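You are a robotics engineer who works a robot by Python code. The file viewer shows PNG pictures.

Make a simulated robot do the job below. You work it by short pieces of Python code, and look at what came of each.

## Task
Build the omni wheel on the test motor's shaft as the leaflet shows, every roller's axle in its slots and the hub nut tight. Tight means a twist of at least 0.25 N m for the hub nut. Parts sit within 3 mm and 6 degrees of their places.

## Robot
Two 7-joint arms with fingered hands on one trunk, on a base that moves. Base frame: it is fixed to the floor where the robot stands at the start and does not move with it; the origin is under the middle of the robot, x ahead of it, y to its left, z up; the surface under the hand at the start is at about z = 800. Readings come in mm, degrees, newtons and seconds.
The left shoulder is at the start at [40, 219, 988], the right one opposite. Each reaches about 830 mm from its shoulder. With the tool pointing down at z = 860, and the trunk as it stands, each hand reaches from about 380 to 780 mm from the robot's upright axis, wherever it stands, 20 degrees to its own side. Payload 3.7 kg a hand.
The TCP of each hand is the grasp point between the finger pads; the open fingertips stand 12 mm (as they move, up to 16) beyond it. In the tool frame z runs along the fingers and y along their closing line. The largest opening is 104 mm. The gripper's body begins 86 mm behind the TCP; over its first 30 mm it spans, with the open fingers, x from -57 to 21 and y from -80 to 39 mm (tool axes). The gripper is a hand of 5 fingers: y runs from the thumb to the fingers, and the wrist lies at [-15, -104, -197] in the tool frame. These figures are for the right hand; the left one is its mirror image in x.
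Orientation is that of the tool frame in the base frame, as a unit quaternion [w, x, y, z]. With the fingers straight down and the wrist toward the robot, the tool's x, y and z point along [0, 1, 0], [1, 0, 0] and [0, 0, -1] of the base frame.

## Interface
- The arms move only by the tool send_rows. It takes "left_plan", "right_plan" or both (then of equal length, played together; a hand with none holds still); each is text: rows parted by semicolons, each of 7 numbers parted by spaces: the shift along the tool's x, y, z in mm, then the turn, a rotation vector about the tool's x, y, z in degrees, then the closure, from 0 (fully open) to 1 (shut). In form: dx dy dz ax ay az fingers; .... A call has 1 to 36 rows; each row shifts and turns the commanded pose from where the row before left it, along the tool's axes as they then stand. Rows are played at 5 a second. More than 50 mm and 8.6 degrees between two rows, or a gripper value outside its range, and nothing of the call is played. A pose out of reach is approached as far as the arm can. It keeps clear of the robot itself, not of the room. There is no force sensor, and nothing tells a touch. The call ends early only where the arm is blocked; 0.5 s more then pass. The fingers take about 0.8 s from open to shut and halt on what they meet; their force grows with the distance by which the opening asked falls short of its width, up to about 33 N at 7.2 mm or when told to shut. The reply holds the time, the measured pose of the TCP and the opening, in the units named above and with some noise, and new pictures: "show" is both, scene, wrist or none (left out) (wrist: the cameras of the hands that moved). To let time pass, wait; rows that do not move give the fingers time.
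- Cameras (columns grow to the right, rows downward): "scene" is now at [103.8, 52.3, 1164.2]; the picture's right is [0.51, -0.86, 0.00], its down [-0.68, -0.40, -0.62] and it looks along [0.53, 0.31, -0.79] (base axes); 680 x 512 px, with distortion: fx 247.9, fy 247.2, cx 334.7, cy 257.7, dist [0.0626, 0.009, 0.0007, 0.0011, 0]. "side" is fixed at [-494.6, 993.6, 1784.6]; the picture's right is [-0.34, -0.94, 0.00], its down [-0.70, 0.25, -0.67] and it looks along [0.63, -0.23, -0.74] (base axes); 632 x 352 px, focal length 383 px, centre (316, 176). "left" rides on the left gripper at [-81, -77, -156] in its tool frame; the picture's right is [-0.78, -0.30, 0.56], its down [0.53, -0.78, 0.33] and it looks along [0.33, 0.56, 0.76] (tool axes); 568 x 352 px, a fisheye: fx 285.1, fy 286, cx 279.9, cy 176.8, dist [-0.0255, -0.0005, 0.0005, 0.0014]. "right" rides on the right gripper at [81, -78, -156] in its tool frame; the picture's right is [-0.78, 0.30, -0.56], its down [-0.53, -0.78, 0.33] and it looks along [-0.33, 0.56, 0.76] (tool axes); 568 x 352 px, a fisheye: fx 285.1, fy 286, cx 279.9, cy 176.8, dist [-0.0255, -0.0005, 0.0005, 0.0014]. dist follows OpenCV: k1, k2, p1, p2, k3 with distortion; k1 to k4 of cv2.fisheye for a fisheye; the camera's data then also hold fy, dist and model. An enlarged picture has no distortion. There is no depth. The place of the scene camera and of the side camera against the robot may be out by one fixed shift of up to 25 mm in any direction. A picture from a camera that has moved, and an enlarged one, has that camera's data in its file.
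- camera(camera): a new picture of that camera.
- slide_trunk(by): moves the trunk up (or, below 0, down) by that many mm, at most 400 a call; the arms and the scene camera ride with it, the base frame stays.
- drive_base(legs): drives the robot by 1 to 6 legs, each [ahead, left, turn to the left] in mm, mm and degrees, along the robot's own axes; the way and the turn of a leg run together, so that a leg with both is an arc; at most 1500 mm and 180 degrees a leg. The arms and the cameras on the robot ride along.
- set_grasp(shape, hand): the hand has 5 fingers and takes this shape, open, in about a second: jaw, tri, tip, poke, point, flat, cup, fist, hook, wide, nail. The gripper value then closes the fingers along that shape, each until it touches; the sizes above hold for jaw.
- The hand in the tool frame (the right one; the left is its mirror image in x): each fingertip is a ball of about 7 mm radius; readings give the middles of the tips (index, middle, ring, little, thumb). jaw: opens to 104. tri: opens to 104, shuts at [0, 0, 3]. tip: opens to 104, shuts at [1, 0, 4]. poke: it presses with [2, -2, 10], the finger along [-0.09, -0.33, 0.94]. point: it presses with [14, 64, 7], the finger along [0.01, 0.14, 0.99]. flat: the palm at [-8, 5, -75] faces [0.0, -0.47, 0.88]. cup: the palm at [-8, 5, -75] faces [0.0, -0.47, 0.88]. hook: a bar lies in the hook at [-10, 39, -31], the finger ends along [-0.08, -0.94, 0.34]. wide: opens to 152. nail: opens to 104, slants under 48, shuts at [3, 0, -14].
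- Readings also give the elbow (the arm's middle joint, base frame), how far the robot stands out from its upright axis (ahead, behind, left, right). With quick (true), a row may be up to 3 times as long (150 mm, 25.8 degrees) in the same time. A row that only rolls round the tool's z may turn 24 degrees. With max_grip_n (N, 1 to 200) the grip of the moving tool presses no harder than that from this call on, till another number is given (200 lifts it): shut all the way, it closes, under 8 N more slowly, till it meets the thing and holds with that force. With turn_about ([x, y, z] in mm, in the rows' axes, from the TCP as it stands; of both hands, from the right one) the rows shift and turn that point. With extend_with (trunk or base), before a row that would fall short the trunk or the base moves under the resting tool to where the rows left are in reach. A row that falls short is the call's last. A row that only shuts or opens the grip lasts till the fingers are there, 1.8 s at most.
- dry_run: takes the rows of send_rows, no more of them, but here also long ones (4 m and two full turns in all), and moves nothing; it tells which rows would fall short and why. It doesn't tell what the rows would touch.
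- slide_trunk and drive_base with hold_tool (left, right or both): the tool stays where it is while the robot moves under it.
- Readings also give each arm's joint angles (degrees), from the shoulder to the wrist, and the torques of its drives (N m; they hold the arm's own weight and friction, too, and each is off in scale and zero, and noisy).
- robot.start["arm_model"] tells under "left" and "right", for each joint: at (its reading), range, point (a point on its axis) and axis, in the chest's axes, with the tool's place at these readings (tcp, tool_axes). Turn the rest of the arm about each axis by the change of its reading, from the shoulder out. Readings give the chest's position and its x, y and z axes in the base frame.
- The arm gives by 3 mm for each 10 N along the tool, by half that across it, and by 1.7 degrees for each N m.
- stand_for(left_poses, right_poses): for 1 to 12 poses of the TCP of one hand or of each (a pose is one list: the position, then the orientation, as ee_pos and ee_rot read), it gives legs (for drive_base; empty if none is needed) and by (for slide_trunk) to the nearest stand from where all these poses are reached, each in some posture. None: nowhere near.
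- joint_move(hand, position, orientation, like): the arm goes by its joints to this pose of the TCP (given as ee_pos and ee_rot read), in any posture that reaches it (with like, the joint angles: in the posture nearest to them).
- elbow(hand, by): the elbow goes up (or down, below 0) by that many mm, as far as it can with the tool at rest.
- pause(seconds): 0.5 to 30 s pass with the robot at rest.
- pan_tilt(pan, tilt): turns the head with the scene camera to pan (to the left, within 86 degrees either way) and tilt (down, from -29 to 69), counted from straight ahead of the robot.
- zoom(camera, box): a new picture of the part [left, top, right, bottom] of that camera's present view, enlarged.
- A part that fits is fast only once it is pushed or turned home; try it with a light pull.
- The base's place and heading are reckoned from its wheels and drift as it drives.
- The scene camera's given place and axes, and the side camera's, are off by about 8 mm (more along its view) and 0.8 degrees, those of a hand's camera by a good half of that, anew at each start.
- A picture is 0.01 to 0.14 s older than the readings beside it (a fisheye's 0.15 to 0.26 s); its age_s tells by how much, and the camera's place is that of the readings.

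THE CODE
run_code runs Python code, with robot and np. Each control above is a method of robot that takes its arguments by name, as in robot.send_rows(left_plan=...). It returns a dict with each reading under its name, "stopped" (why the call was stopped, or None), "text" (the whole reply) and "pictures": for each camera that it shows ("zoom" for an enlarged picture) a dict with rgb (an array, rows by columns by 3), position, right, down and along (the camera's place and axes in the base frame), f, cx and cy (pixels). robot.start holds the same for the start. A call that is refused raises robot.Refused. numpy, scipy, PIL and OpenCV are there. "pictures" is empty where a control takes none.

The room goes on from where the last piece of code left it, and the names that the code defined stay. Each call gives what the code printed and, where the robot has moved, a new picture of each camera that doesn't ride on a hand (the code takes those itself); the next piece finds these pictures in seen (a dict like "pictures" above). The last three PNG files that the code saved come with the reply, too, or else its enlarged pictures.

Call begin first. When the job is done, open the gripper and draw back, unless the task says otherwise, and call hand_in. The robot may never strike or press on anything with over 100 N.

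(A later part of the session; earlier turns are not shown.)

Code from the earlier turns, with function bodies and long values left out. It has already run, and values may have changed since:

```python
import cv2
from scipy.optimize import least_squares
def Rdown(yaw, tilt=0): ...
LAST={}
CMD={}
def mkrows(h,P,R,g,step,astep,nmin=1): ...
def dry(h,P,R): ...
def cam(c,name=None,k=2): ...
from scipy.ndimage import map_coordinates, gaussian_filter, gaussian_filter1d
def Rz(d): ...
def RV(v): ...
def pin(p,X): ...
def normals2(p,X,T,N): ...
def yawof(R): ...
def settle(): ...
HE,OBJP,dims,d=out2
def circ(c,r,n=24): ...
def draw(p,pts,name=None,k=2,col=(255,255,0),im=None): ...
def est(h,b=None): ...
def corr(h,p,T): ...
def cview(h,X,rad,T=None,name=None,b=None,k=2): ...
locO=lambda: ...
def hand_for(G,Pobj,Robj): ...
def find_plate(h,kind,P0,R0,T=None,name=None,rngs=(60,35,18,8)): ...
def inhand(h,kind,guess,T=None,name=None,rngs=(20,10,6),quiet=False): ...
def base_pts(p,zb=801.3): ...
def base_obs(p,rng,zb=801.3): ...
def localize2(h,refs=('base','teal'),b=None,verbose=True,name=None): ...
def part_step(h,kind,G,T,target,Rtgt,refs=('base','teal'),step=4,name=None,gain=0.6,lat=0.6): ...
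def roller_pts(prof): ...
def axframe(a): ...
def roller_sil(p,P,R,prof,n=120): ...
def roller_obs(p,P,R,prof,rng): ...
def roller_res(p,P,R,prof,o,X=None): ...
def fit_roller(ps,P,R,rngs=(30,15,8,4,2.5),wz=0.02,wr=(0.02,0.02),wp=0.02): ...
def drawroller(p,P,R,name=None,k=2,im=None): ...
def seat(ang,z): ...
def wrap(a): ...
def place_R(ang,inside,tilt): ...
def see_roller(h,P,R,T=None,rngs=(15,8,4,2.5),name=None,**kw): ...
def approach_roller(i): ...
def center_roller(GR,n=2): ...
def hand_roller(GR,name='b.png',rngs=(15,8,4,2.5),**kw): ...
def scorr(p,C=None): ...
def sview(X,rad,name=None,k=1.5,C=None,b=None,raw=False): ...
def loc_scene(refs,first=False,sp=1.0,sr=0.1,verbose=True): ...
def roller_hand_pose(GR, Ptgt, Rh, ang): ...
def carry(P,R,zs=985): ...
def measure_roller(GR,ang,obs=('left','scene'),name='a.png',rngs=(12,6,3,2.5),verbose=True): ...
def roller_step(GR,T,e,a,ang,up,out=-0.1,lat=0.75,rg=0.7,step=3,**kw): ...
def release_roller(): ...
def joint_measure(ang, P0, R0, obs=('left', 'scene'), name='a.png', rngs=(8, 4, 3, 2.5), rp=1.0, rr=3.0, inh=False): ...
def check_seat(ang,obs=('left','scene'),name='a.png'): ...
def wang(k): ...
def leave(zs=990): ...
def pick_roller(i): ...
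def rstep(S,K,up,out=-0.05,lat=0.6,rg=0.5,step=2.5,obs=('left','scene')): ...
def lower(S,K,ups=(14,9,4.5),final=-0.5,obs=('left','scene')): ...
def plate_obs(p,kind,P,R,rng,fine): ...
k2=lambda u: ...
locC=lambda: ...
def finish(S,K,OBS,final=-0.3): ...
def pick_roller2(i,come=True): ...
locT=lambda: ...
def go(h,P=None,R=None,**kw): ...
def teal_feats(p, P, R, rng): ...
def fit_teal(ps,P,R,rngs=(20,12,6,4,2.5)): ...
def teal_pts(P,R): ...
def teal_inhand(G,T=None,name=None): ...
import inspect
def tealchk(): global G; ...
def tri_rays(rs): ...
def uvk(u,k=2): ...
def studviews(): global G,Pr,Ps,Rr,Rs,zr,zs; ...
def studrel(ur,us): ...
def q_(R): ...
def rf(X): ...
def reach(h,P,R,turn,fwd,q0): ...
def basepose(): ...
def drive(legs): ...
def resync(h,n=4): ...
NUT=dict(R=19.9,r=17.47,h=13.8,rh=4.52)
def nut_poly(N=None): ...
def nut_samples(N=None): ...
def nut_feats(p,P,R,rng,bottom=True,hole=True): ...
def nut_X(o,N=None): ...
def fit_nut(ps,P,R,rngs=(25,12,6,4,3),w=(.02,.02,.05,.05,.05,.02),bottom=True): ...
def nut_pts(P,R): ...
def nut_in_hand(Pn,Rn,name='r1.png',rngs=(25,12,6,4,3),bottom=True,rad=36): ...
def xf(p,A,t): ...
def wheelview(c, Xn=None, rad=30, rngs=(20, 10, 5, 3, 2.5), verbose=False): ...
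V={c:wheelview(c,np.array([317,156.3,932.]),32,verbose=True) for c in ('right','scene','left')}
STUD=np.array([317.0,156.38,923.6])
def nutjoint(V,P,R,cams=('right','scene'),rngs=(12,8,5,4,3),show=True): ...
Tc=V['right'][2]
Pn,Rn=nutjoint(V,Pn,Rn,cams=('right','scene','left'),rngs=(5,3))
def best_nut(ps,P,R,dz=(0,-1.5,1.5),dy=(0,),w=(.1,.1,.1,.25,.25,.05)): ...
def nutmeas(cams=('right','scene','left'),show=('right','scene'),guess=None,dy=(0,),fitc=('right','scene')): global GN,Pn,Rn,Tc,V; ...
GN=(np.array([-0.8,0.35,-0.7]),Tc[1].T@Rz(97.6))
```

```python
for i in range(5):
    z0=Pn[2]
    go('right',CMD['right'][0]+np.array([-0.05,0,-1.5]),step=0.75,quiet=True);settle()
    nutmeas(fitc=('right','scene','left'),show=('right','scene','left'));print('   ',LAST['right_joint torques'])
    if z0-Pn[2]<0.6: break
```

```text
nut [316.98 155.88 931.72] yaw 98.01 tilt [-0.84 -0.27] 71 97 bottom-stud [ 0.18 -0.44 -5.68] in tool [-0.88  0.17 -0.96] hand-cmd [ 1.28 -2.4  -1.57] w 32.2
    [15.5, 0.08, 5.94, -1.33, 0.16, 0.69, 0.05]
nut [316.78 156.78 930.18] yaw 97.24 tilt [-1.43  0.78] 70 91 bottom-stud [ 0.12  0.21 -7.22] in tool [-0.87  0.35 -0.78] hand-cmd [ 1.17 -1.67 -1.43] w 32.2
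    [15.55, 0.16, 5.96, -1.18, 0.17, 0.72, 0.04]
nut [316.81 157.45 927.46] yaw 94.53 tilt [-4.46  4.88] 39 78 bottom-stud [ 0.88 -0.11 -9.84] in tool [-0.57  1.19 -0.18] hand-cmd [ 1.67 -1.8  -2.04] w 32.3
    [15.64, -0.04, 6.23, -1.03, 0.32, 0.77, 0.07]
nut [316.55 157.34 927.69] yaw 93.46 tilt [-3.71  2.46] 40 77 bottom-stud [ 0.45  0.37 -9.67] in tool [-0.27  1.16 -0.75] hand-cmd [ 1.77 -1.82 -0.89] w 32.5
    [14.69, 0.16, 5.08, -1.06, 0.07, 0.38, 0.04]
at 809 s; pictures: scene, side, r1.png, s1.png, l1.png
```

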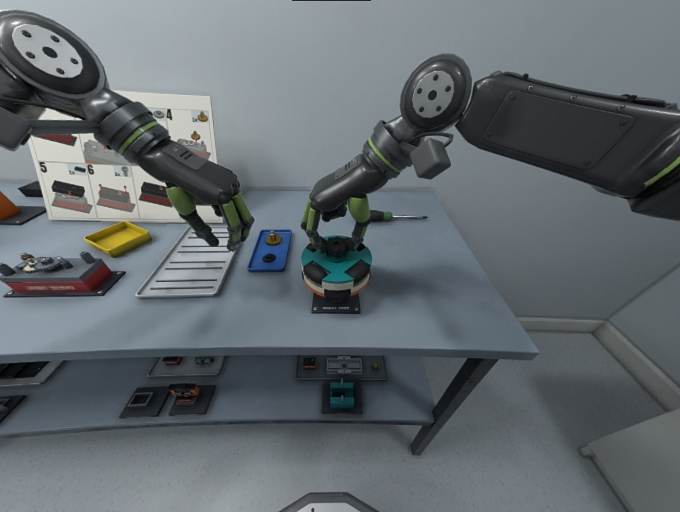

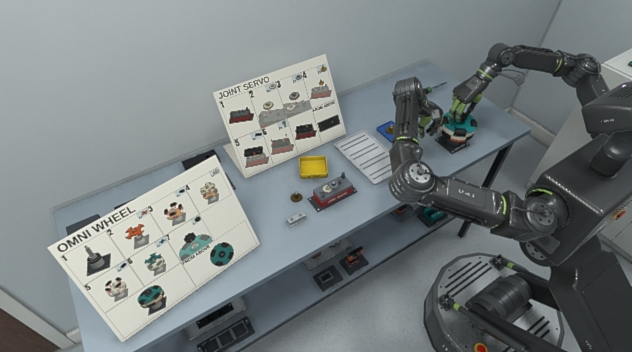

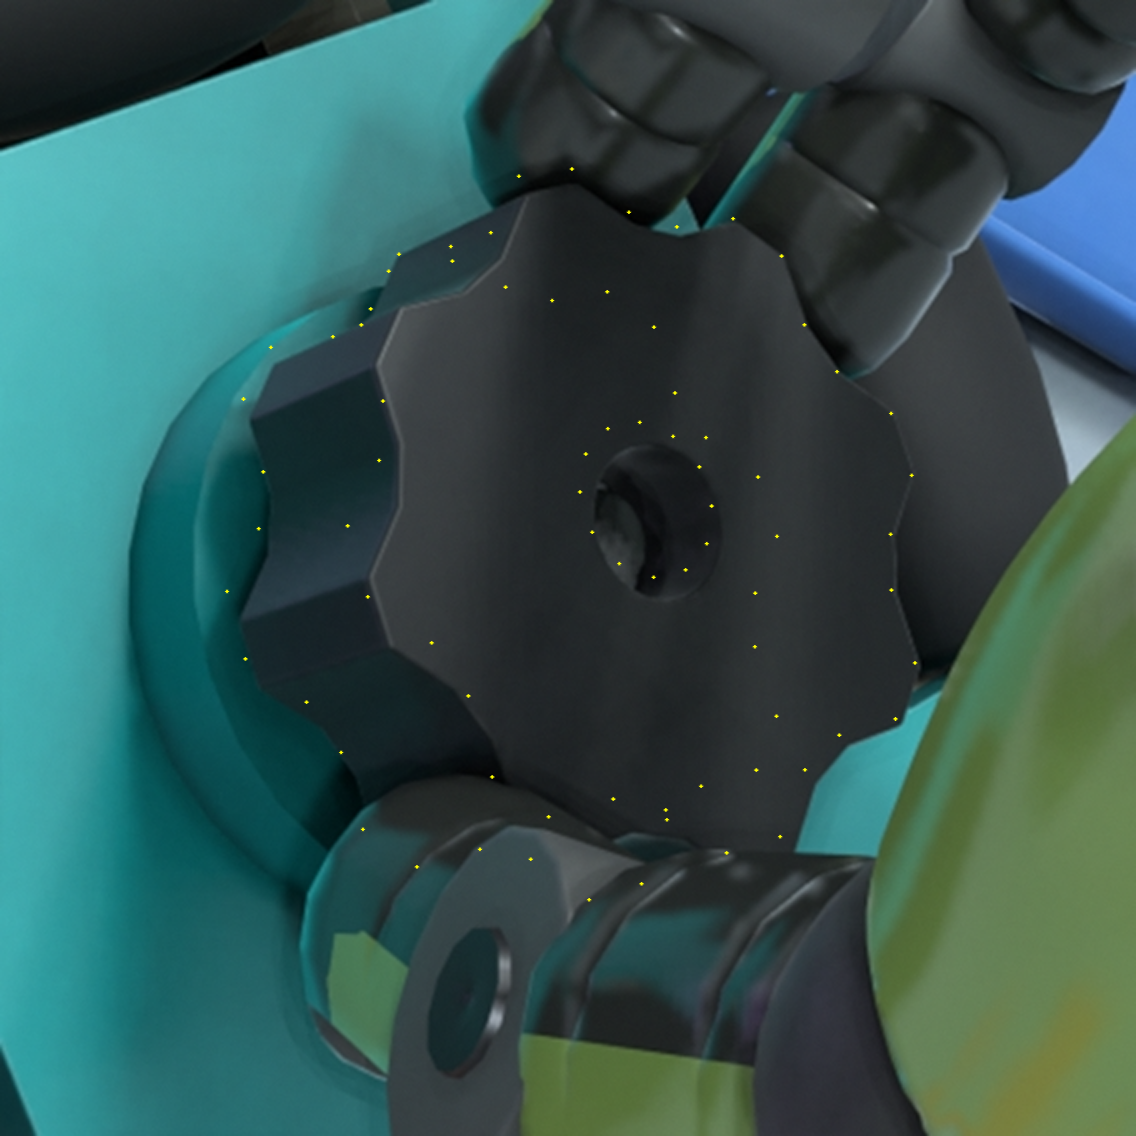

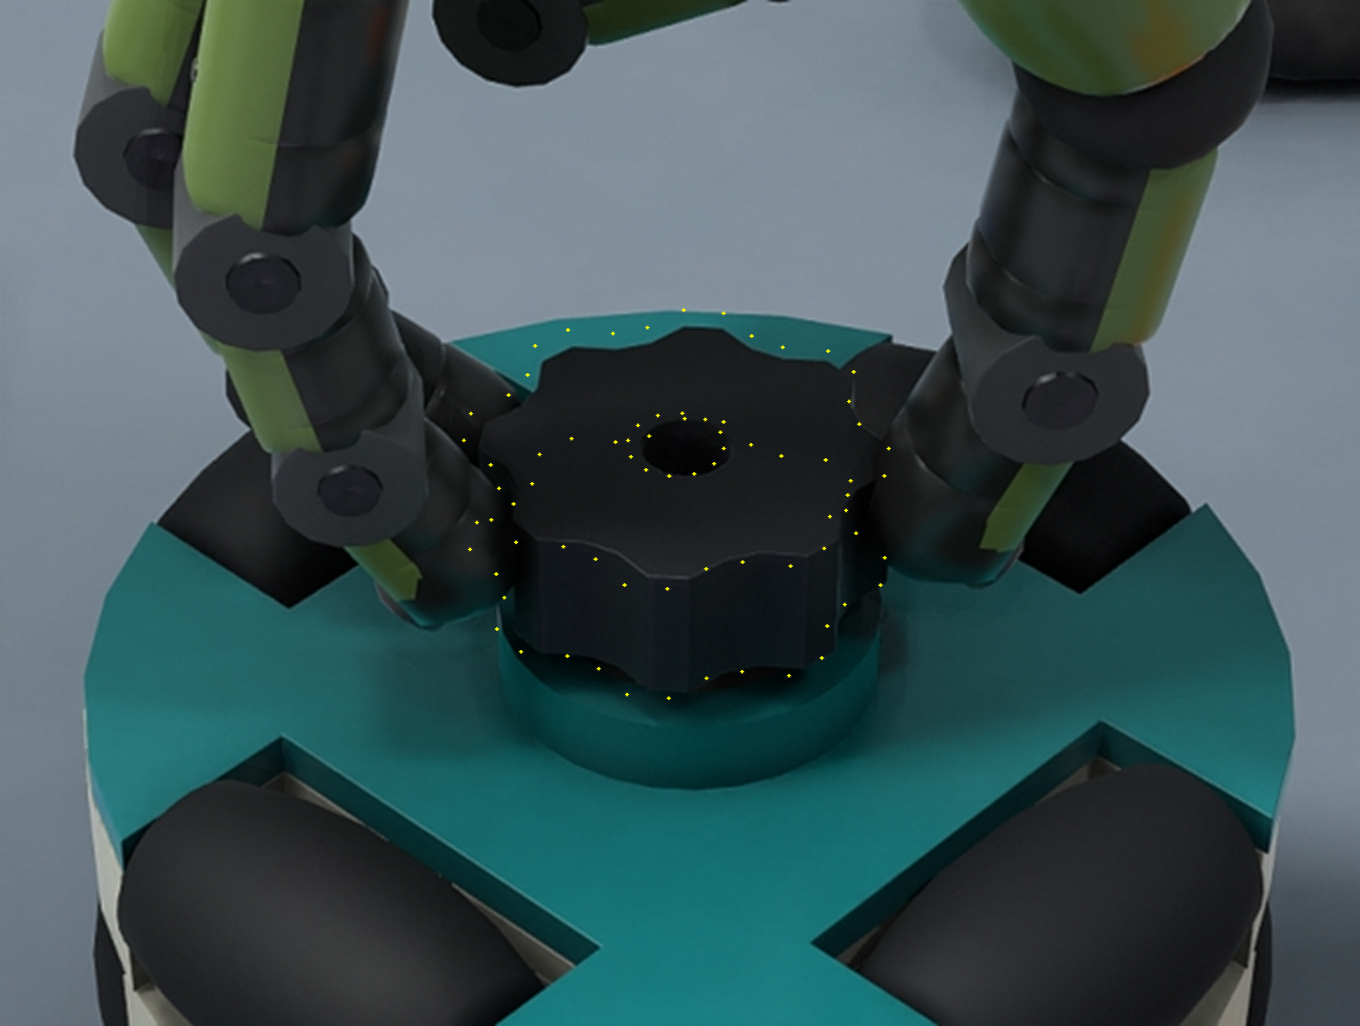

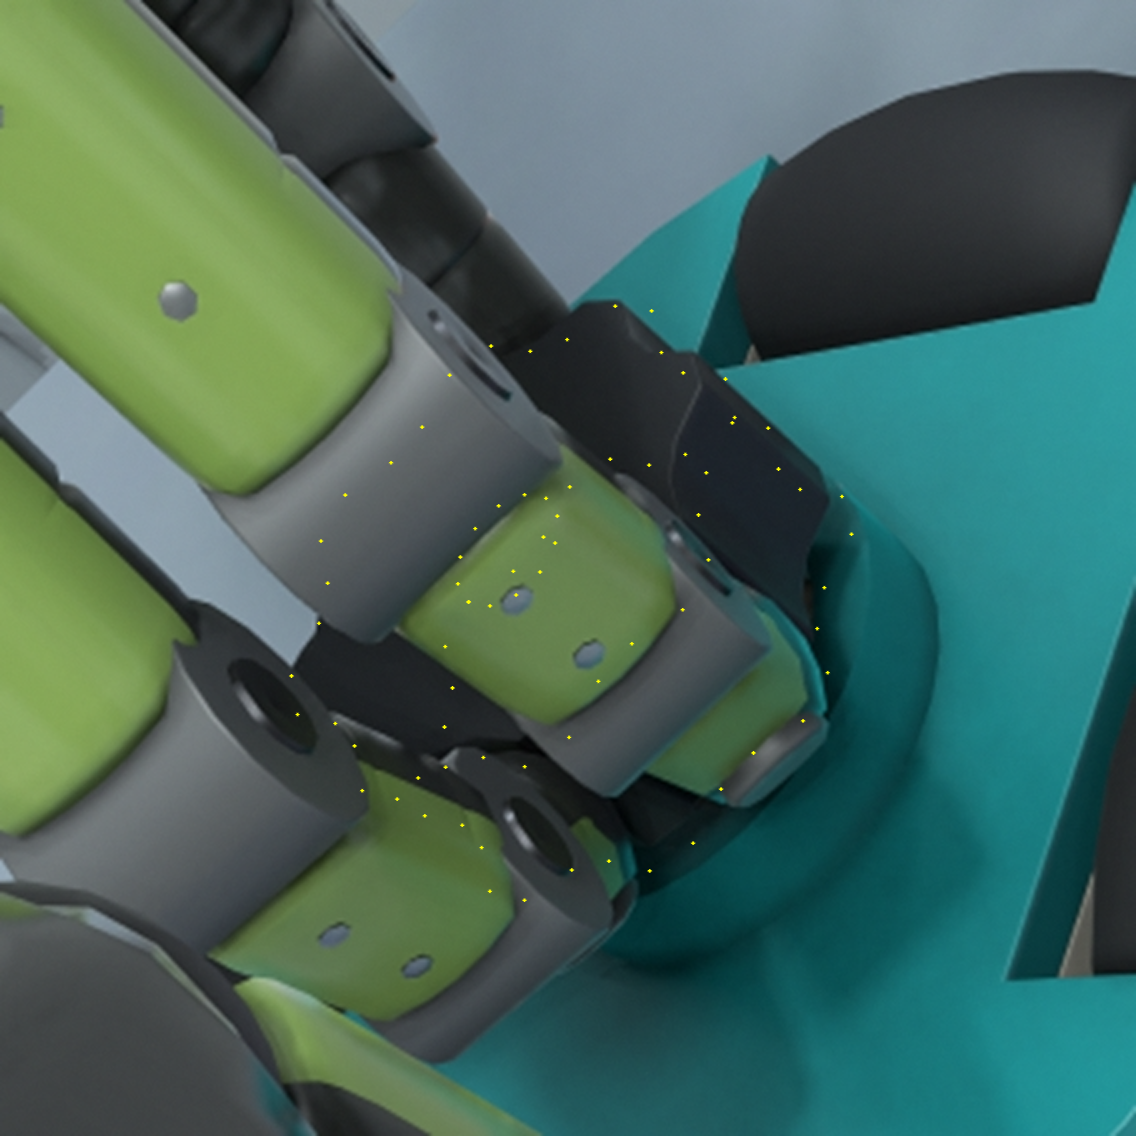

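```python
def nut_score(p,P,R):
    if 'lg' not in p: p['lg']=cv2.GaussianBlur(np.log(p['rgb'].astype(np.float32).mean(2)+8),(0,0),0.9)
    X,T,N=nut_samples();Xw=X@R.T+P;Nw=N@R.T;v=p['position']-Xw;v/=np.linalg.norm(v,axis=1)[:,None];fr=(v*Nw).sum(1)
    frr=(v*(X/np.linalg.norm(X,axis=1)[:,None]@R.T)).sum(1);L=lambda u:map_coordinates(p['lg'],[u[:,1],u[:,0]],order=1,mode='nearest')
    uv,n2=normals2(p,Xw,T@R.T,Nw);a,c,b_=L(uv-1.6*n2),L(uv),L(uv+1.6*n2)
    s=np.clip(b_-a,-0.1,0.3)[(fr<-0.03)&(frr<0)].sum()
    s+=np.clip(2*(2*c-a-b_),-0.05,0.25)[(fr>0.1)].sum()
    uv,n2=normals2(p,Xw-NUT['h']*R[:,2],T@R.T,Nw);s+=np.clip(L(uv+1.6*n2)-L(uv-1.6*n2),-0.1,0.3)[(fr>0.05)&(frr>0.1)].sum()
    Xh,Th,Nh=circ(np.zeros(3),NUT['rh'],16);uv,n2=normals2(p,Xh@R.T+P,Th@R.T,Nh@R.T);s+=np.clip(L(uv+1.6*n2)-L(uv-1.6*n2),-0.1,0.3).sum()
    return s
from scipy.optimize import minimize
AX=np.array([317.1,156.4])
def nut_axis_fit(ps,z0,y0,zr=2.5,yr=22.5):
    sc=lambda x:sum(nut_score(p,np.array([AX[0]+x[2],AX[1]+x[3],x[0]]),Rz(x[1])) for p in ps)
    C=sorted(((sc([z,y,0,0]),z,y) for z in np.arange(z0-zr,z0+zr+.01,0.33) for y in np.arange(y0-yr,y0+yr,1.5)),reverse=True)
    best=None
    for s,z,y in C[:3]:
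        x0=np.array([z,y,0,0]);r=minimize(lambda x:-sc(x)+0.5*(x[2]**2+x[3]**2),x0,method='Nelder-Mead',options=dict(initial_simplex=np.r_[[x0],x0+np.diag([.25,1,.25,.25])],xatol=0.02,fatol=0.02))
        if best is None or r.fun<best.fun: best=r
    return best.x,-best.fun
NZ,NY=928.,97.5
def nutstate(cams=('right','scene'),show=('right','scene'),yr=22.5,y0=None,zr=2.0):
    global V,Tc,NZ,NY
    V={c:wheelview(c,np.array([*AX,NZ-8]),32) for c in cams};Tc=V['right'][2]
    x,s=nut_axis_fit([V[c][1] for c in cams],NZ,NY if y0 is None else y0,zr,yr);NZ,NY=x[0],x[1];P=np.array([AX[0]+x[2],AX[1]+x[3],NZ])
    print(f'nut top {NZ:.2f} yaw {NY:.1f} dxy',x[2:],f'score {s:.1f} in tool',Tc[1].T@(P-Tc[0]),'hand-cmd',Tc[0]-CMD['right'][0],'w',LAST['right_width'])
    for c in show: draw(V[c][1],nut_pts(P,Rz(NY)),c[0]+'1.png')
import time;t=time.time();nutstate(yr=6);print(time.time()-t)
go('left',np.array([255,400,950.]),step=20,quiet=True)
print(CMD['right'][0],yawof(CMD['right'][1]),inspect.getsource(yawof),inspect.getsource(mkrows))
for y in (-40,-55,-70): print(y,dry('right',CMD['right'][0],Rdown(y))[:300])
```

```text
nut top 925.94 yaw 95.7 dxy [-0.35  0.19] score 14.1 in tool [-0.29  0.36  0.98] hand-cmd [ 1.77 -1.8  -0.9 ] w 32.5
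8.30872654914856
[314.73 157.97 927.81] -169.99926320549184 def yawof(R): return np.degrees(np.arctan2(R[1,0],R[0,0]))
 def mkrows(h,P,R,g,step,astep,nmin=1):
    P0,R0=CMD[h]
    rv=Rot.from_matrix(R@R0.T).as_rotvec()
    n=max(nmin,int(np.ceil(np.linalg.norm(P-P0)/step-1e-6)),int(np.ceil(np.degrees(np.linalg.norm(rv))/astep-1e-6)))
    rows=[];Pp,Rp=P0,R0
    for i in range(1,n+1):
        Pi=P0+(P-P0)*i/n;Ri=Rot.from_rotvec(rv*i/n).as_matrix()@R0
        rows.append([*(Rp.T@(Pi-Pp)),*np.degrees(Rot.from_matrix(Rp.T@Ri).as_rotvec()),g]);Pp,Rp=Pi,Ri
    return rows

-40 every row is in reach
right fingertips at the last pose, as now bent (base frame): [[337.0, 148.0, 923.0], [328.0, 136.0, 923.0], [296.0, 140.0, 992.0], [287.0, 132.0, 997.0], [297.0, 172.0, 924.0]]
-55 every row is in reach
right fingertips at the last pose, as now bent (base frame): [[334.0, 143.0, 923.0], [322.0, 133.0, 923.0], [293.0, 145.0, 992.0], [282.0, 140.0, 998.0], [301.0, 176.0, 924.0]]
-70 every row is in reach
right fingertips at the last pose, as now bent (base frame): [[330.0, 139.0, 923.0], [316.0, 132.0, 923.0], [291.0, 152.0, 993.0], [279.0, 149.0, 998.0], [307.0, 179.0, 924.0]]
at 811 s; pictures: scene, side, r1.png, s1.png
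```

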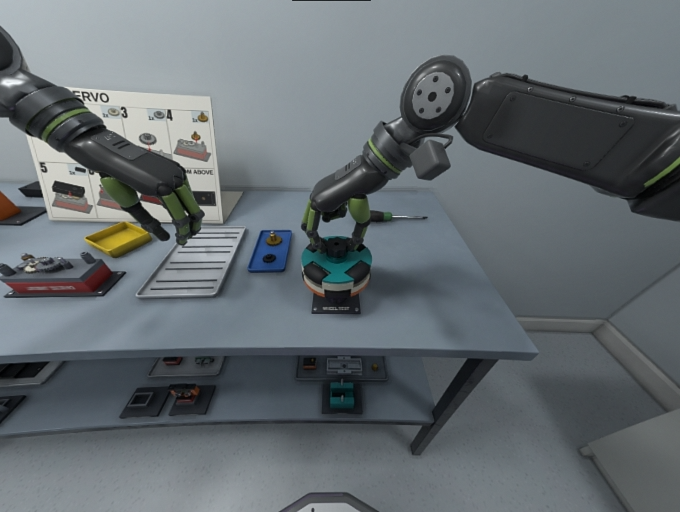

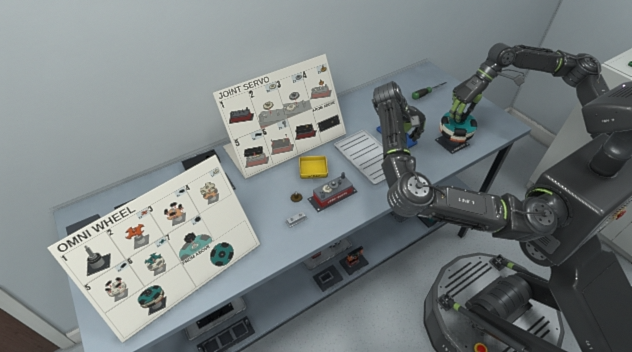

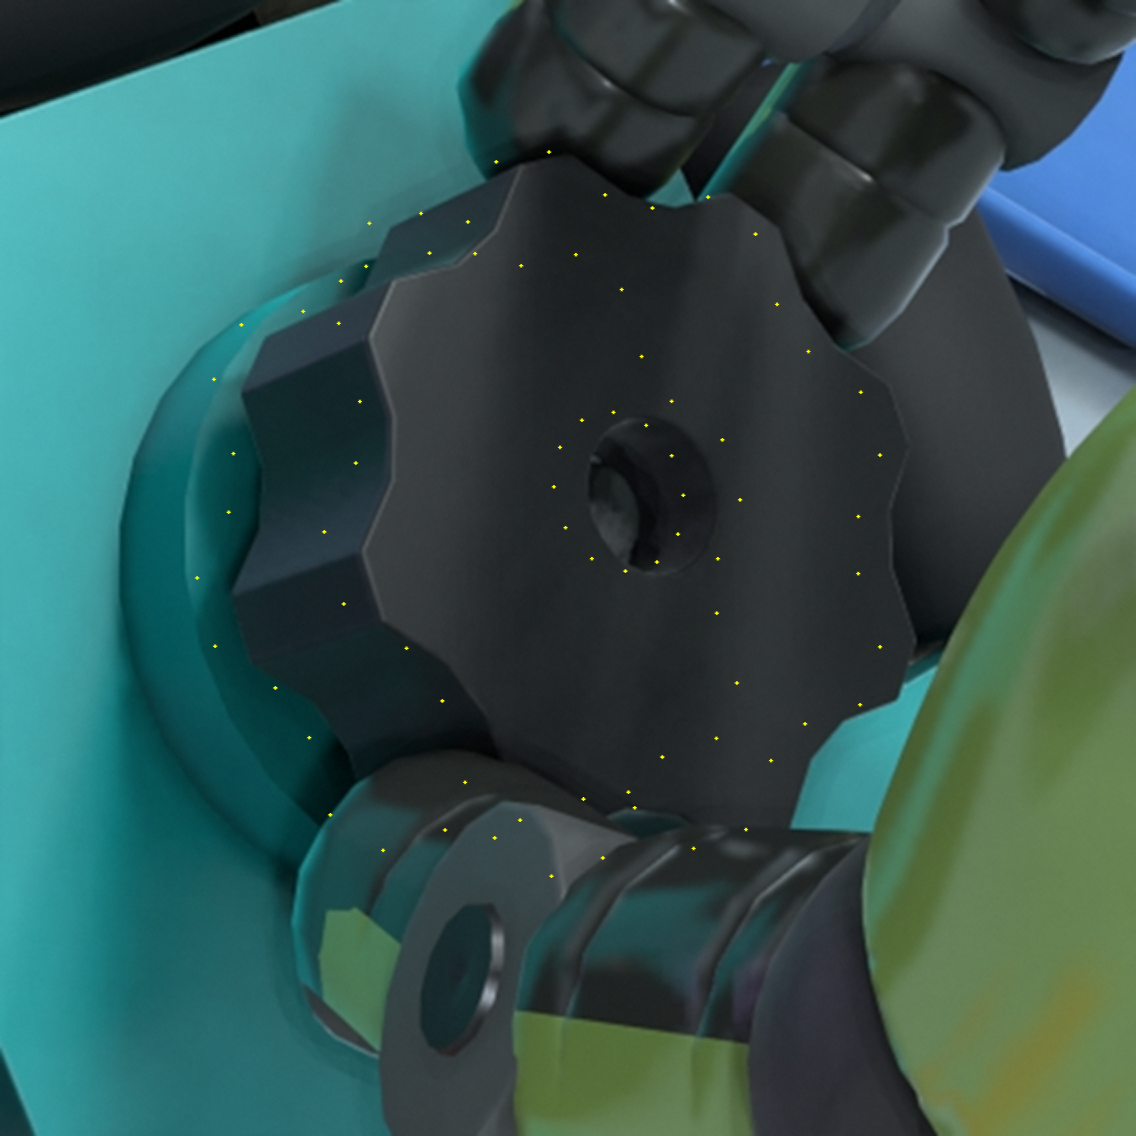

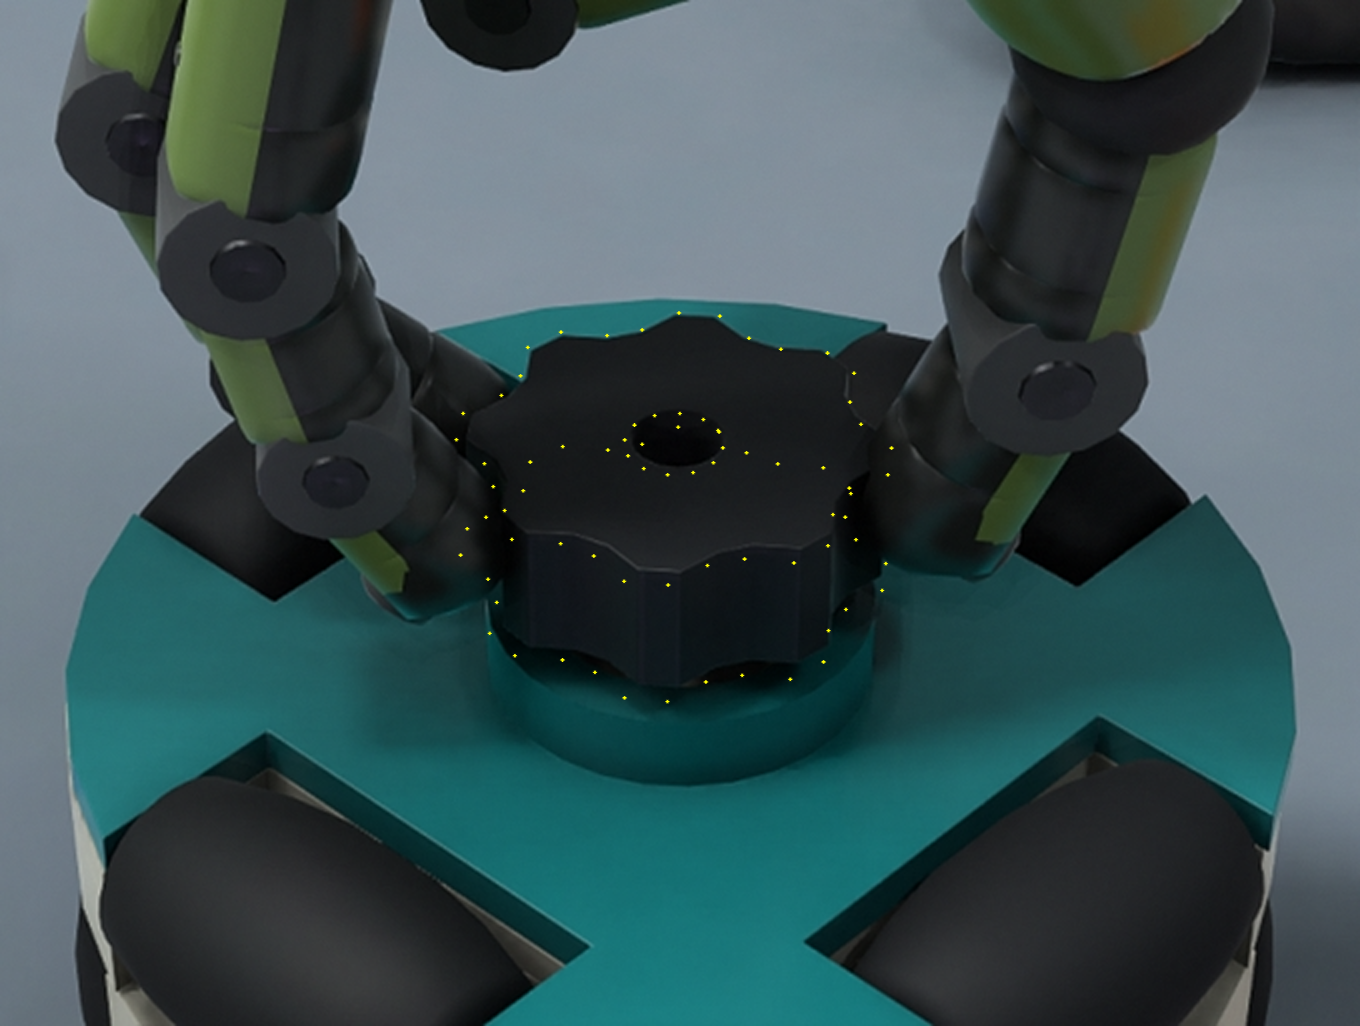

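```python
def pnp_nut(clicks,P,R):
    Vv=nut_poly();P=np.array(P,float)
    for it in range(3):
        A={c:[np.argmin(np.linalg.norm(pin(V[c][1],Vv@R.T+P)-uvk(u),axis=1)) for u in us] for c,us in clicks.items()}
        f=lambda x:np.concatenate([(pin(V[c][1],Vv[A[c]]@(RV(x[3:])@R).T+P+x[:3])-uvk(us)).ravel() for c,us in clicks.items()])
        s=least_squares(f,np.zeros(6),loss='soft_l1');P=P+s.x[:3];R=RV(s.x[3:])@R
    print(P,yawof(R),np.degrees(R[:2,2]),np.abs(s.fun).mean(),np.abs(s.fun).max());return P,R
cl={'right':[(520,166),(568,156),(392,283),(371,335),(394,418),(392,480),(364,552),(384,619),(887,385),(907,445),(890,510),(892,565),(916,637),(899,697),(845,722),(812,760)],
 'scene':[(637,568),(680,571),(750,545),(797,548),(681,317),(718,318),(565,337),(533,351),(527,531)]}
P,R=pnp_nut(cl,[317.3,156.5,928.5],Rz(97.7))
for c in cl: pnp_nut({c:cl[c]},P,R);draw(V[c][1],nut_pts(P,R),c[0]+'1.png')
draw(V['scene'][0],teal_pts(*OBJP['teal']),'t.png');print(Tc[1].T@(P-Tc[0]))
```

```text
[318.23 157.17 926.96] 97.95196217758563 [-0.33  0.17] 2.361797383081967 12.056306941823351
[317.96 156.82 927.63] 98.04216392653575 [0.14 0.39] 0.6551305397315135 2.0263082724988806
[329.66 158.96 916.01] 97.14752102204189 [1.06 0.53] 0.34695593467967634 1.3118249037364649
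[-1.88  0.7  -0.  ]
at 811 s; pictures: r1.png, s1.png, t.png
```

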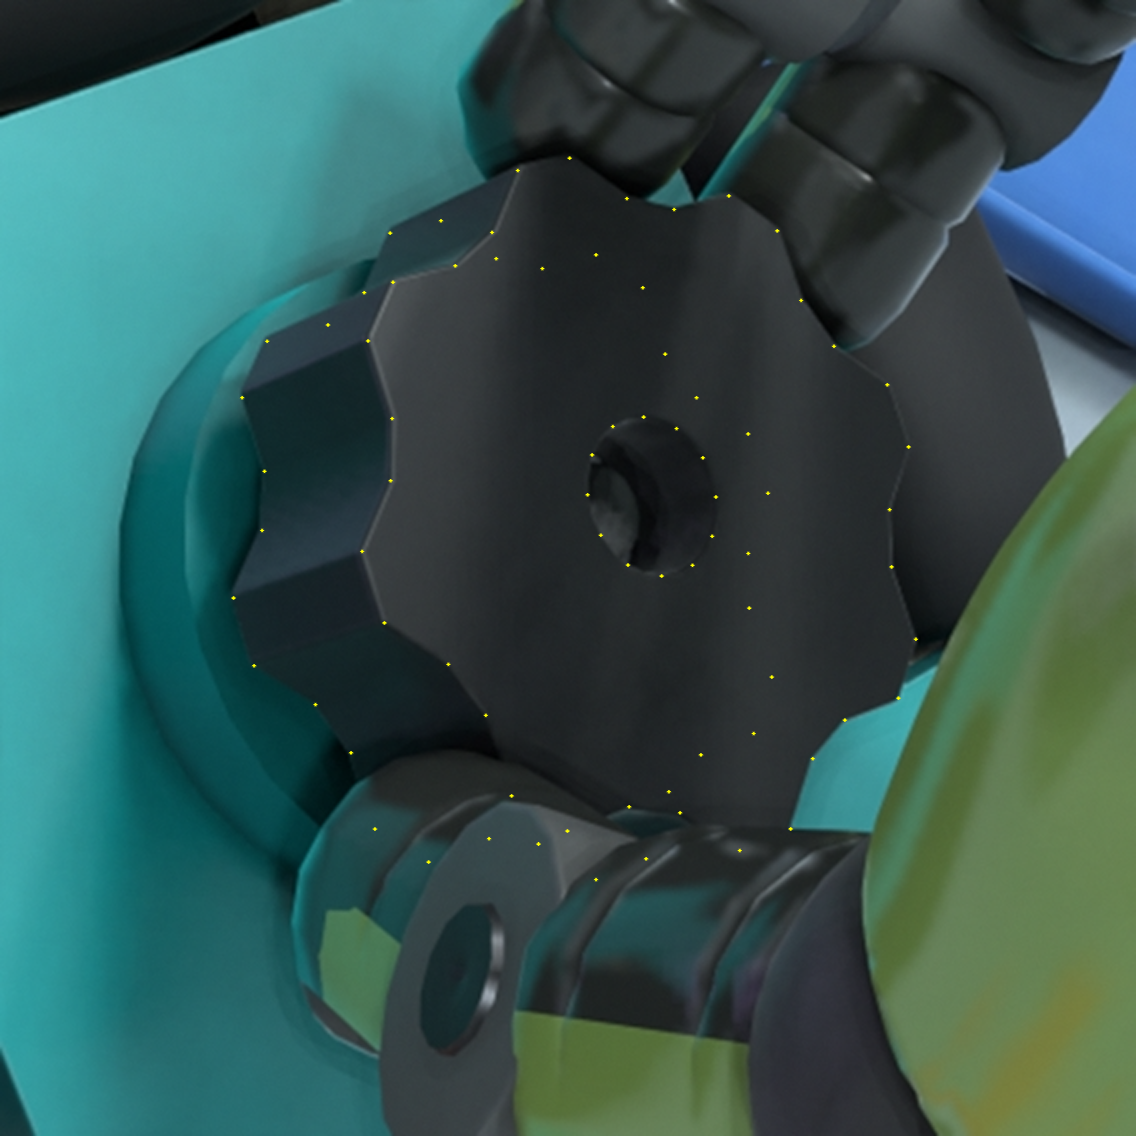

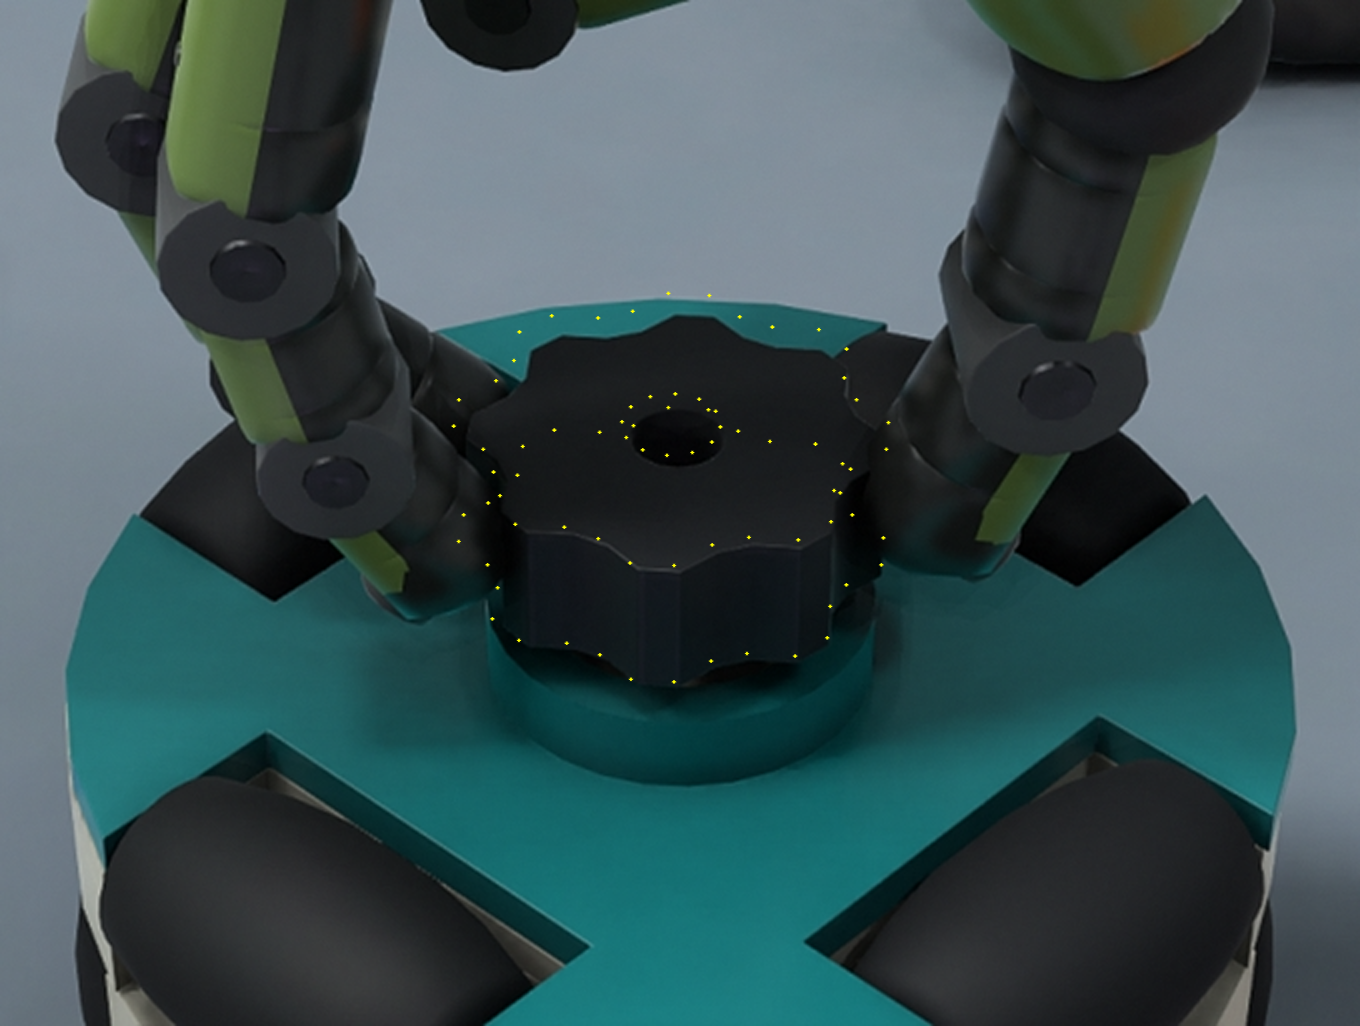

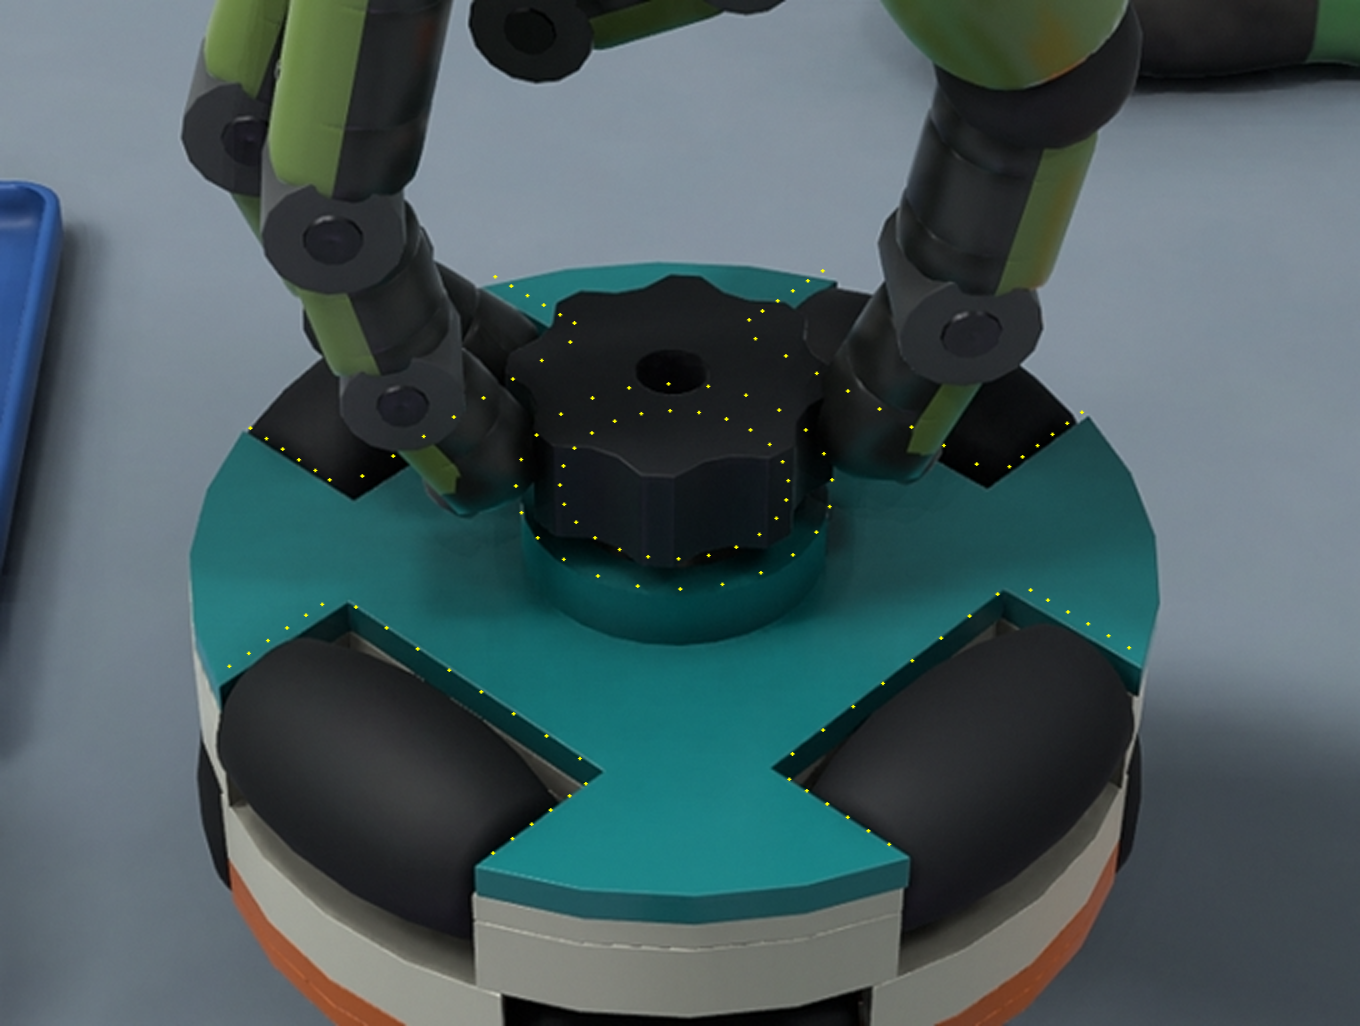

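```python
TEALRAW={}
def wheelview(c,Xn=None,rad=30,verbose=False):
    b=cam(c);P0,R0=OBJP['teal'];T=None if c=='scene' else est(c,b)
    v=(lambda X,r:sview(X,r,b=b)) if c=='scene' else (lambda X,r:cview(c,X,r,T,b=b))
    p=v(P0+[0,0,5],64);best=None
    for Pi,Ri in ([TEALRAW[c]] if c in TEALRAW else [])+[(P0,R0)]:
        for rn in ((5,3,2.5),(10,5,3,2.5),(16,8,4,2.5)):
            try: r=fit_teal([p],Pi,Ri,rn)
            except Exception: continue
            if np.degrees(np.linalg.norm(r[1][:2,2]))<1.2 and (best is None or r[2]>best[2]): best=r
        if best is not None and best[2]>0.92*best[3] and best[2]>50: break
    P,R,n,nt=best;A=R0@R.T;t=P0-A@P;TEALRAW[c]=(P,R)
    if verbose or n<0.85*nt: print(c,'teal',P,round(yawof(R),2),np.degrees(R[:2,2]),n,nt)
    return xf(p,A,t),(None if Xn is None else xf(v(Xn,rad),A,t)),(None if T is None else (A@T[0]+t,A@T[1]))
AX=np.array([317.6,156.6]);NZ,NY=927.6,98
nutstate(yr=4,zr=1.5,show=());print({c:(v[0],yawof(v[1])) for c,v in TEALRAW.items()})
def hyaw(R=None):
    R=CMD['right'][1] if R is None else R;return np.degrees(np.arctan2(R[1,1],R[0,1]))
print(hyaw(),np.degrees(CMD['right'][1][:2,2]),np.degrees(Tc[1][:2,2]))
go('right',CMD['right'][0]+[0.5,-0.3,-0.2],Rdown(55),astep=4,quiet=True);settle();print(LAST['right_joint torques'])
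nutstate(y0=NY-45,zr=1.5);print({c:(v[0],yawof(v[1])) for c,v in TEALRAW.items()})
```

```text
nut top 928.08 yaw 97.5 dxy [ 0.27 -0.04] score 24.1 in tool [-1.38  0.21 -1.04] hand-cmd [ 1.83 -1.83 -0.8 ] w 32.6
{'right': (array([315.74, 156.39, 902.63]), np.float64(-30.0331330078549)), 'scene': (array([317.22, 156.36, 901.61]), np.float64(-30.03819403752555))}
100.0110983720696 [1.61 0.64] [1.22 0.62]
[12.97, 0.24, 4.24, -2.74, -0.77, 0.27, 0.0]
nut top 927.69 yaw 53.6 dxy [ 0.32 -0.07] score 18.8 in tool [-0.46  0.23 -0.79] hand-cmd [ 2.18 -1.07 -0.71] w 31.0
{'right': (array([315.73, 157.08, 902.55]), np.float64(-30.17754909259172)), 'scene': (array([316.94, 156.32, 901.84]), np.float64(-30.150295476713474))}
at 814 s; pictures: scene, side, r1.png, s1.png
```

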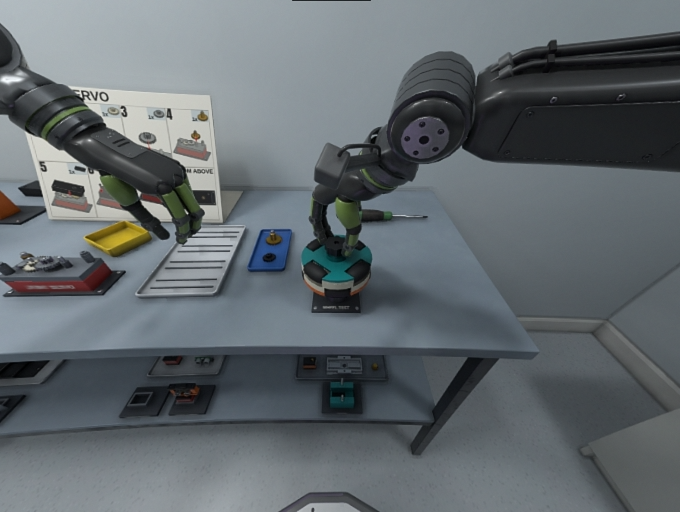

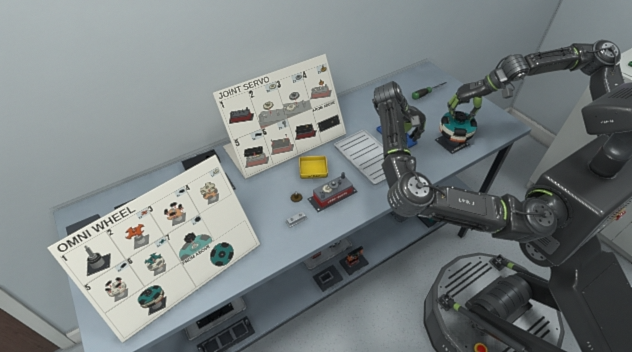

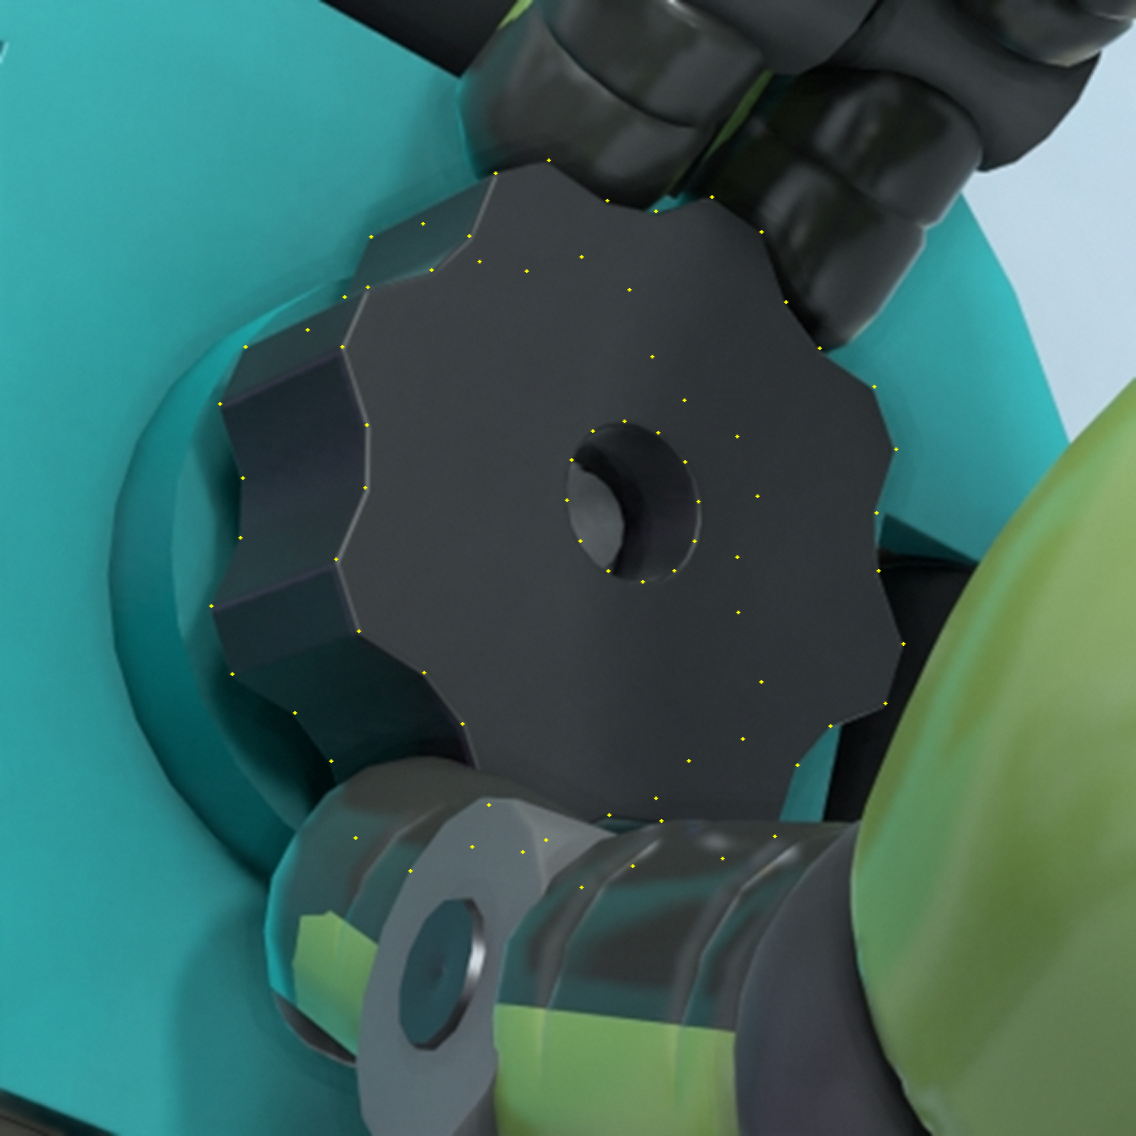

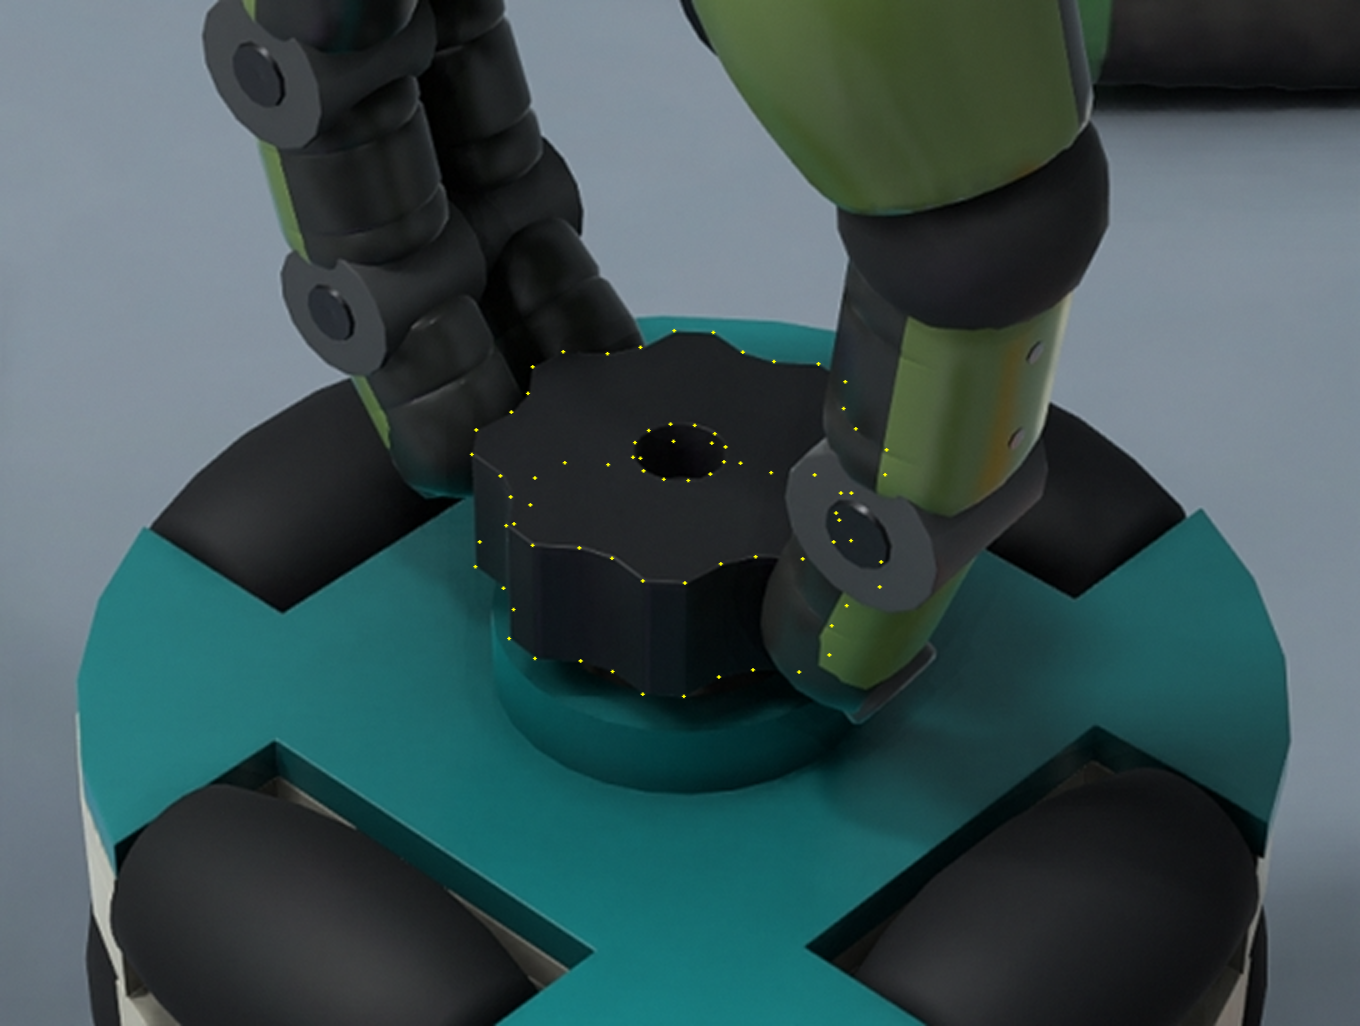

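```python
LOG=[]
def seg(y,dz,show=(),cams=('right','scene'),dxy=(0,0),yr=22.5):
    y0=hyaw();go('right',CMD['right'][0]+[dxy[0],dxy[1],dz],Rdown(y),astep=4,quiet=True);settle()
    nutstate(y0=NY+(y-y0),zr=1.3,show=show,cams=cams,yr=yr);print('    yaw',y,'tq',LAST['right_joint torques'],'q',np.round(LAST['right_joint angles']),'teal yaw',[round(yawof(TEALRAW[c][1]),2) for c in cams])
    LOG.append((y,NY,NZ,CMD['right'][0].copy(),Tc[0].copy()))
seg(10,-0.25,cams=('right',))
seg(-35,-0.25,show=('right','scene'))
```

```text
nut top 928.25 yaw 8.5 dxy [-0.03 -0.04] score 7.9 in tool [-0.44  1.03 -1.63] hand-cmd [ 1.26 -0.86 -0.74] w 32.4
    yaw 10 tq [12.89, 1.05, 3.84, -2.01, -0.22, -0.5, -0.01] q [ 129.   20. -107.  109.   86.  -76.   92.] teal yaw [np.float64(-30.2)]
nut top 927.77 yaw -33.0 dxy [ 0.29 -0.41] score 19.9 in tool [ 0.33  0.97 -1.01] hand-cmd [ 1.67 -1.2  -0.35] w 32.2
    yaw -35 tq [13.24, 3.33, 2.91, -2.39, -0.05, -1.14, -0.09] q [ 131.    4. -112.   93.  100.  -96.  126.] teal yaw [np.float64(-30.11), np.float64(-30.13)]
at 820 s; pictures: scene, side, r1.png, s1.png
```

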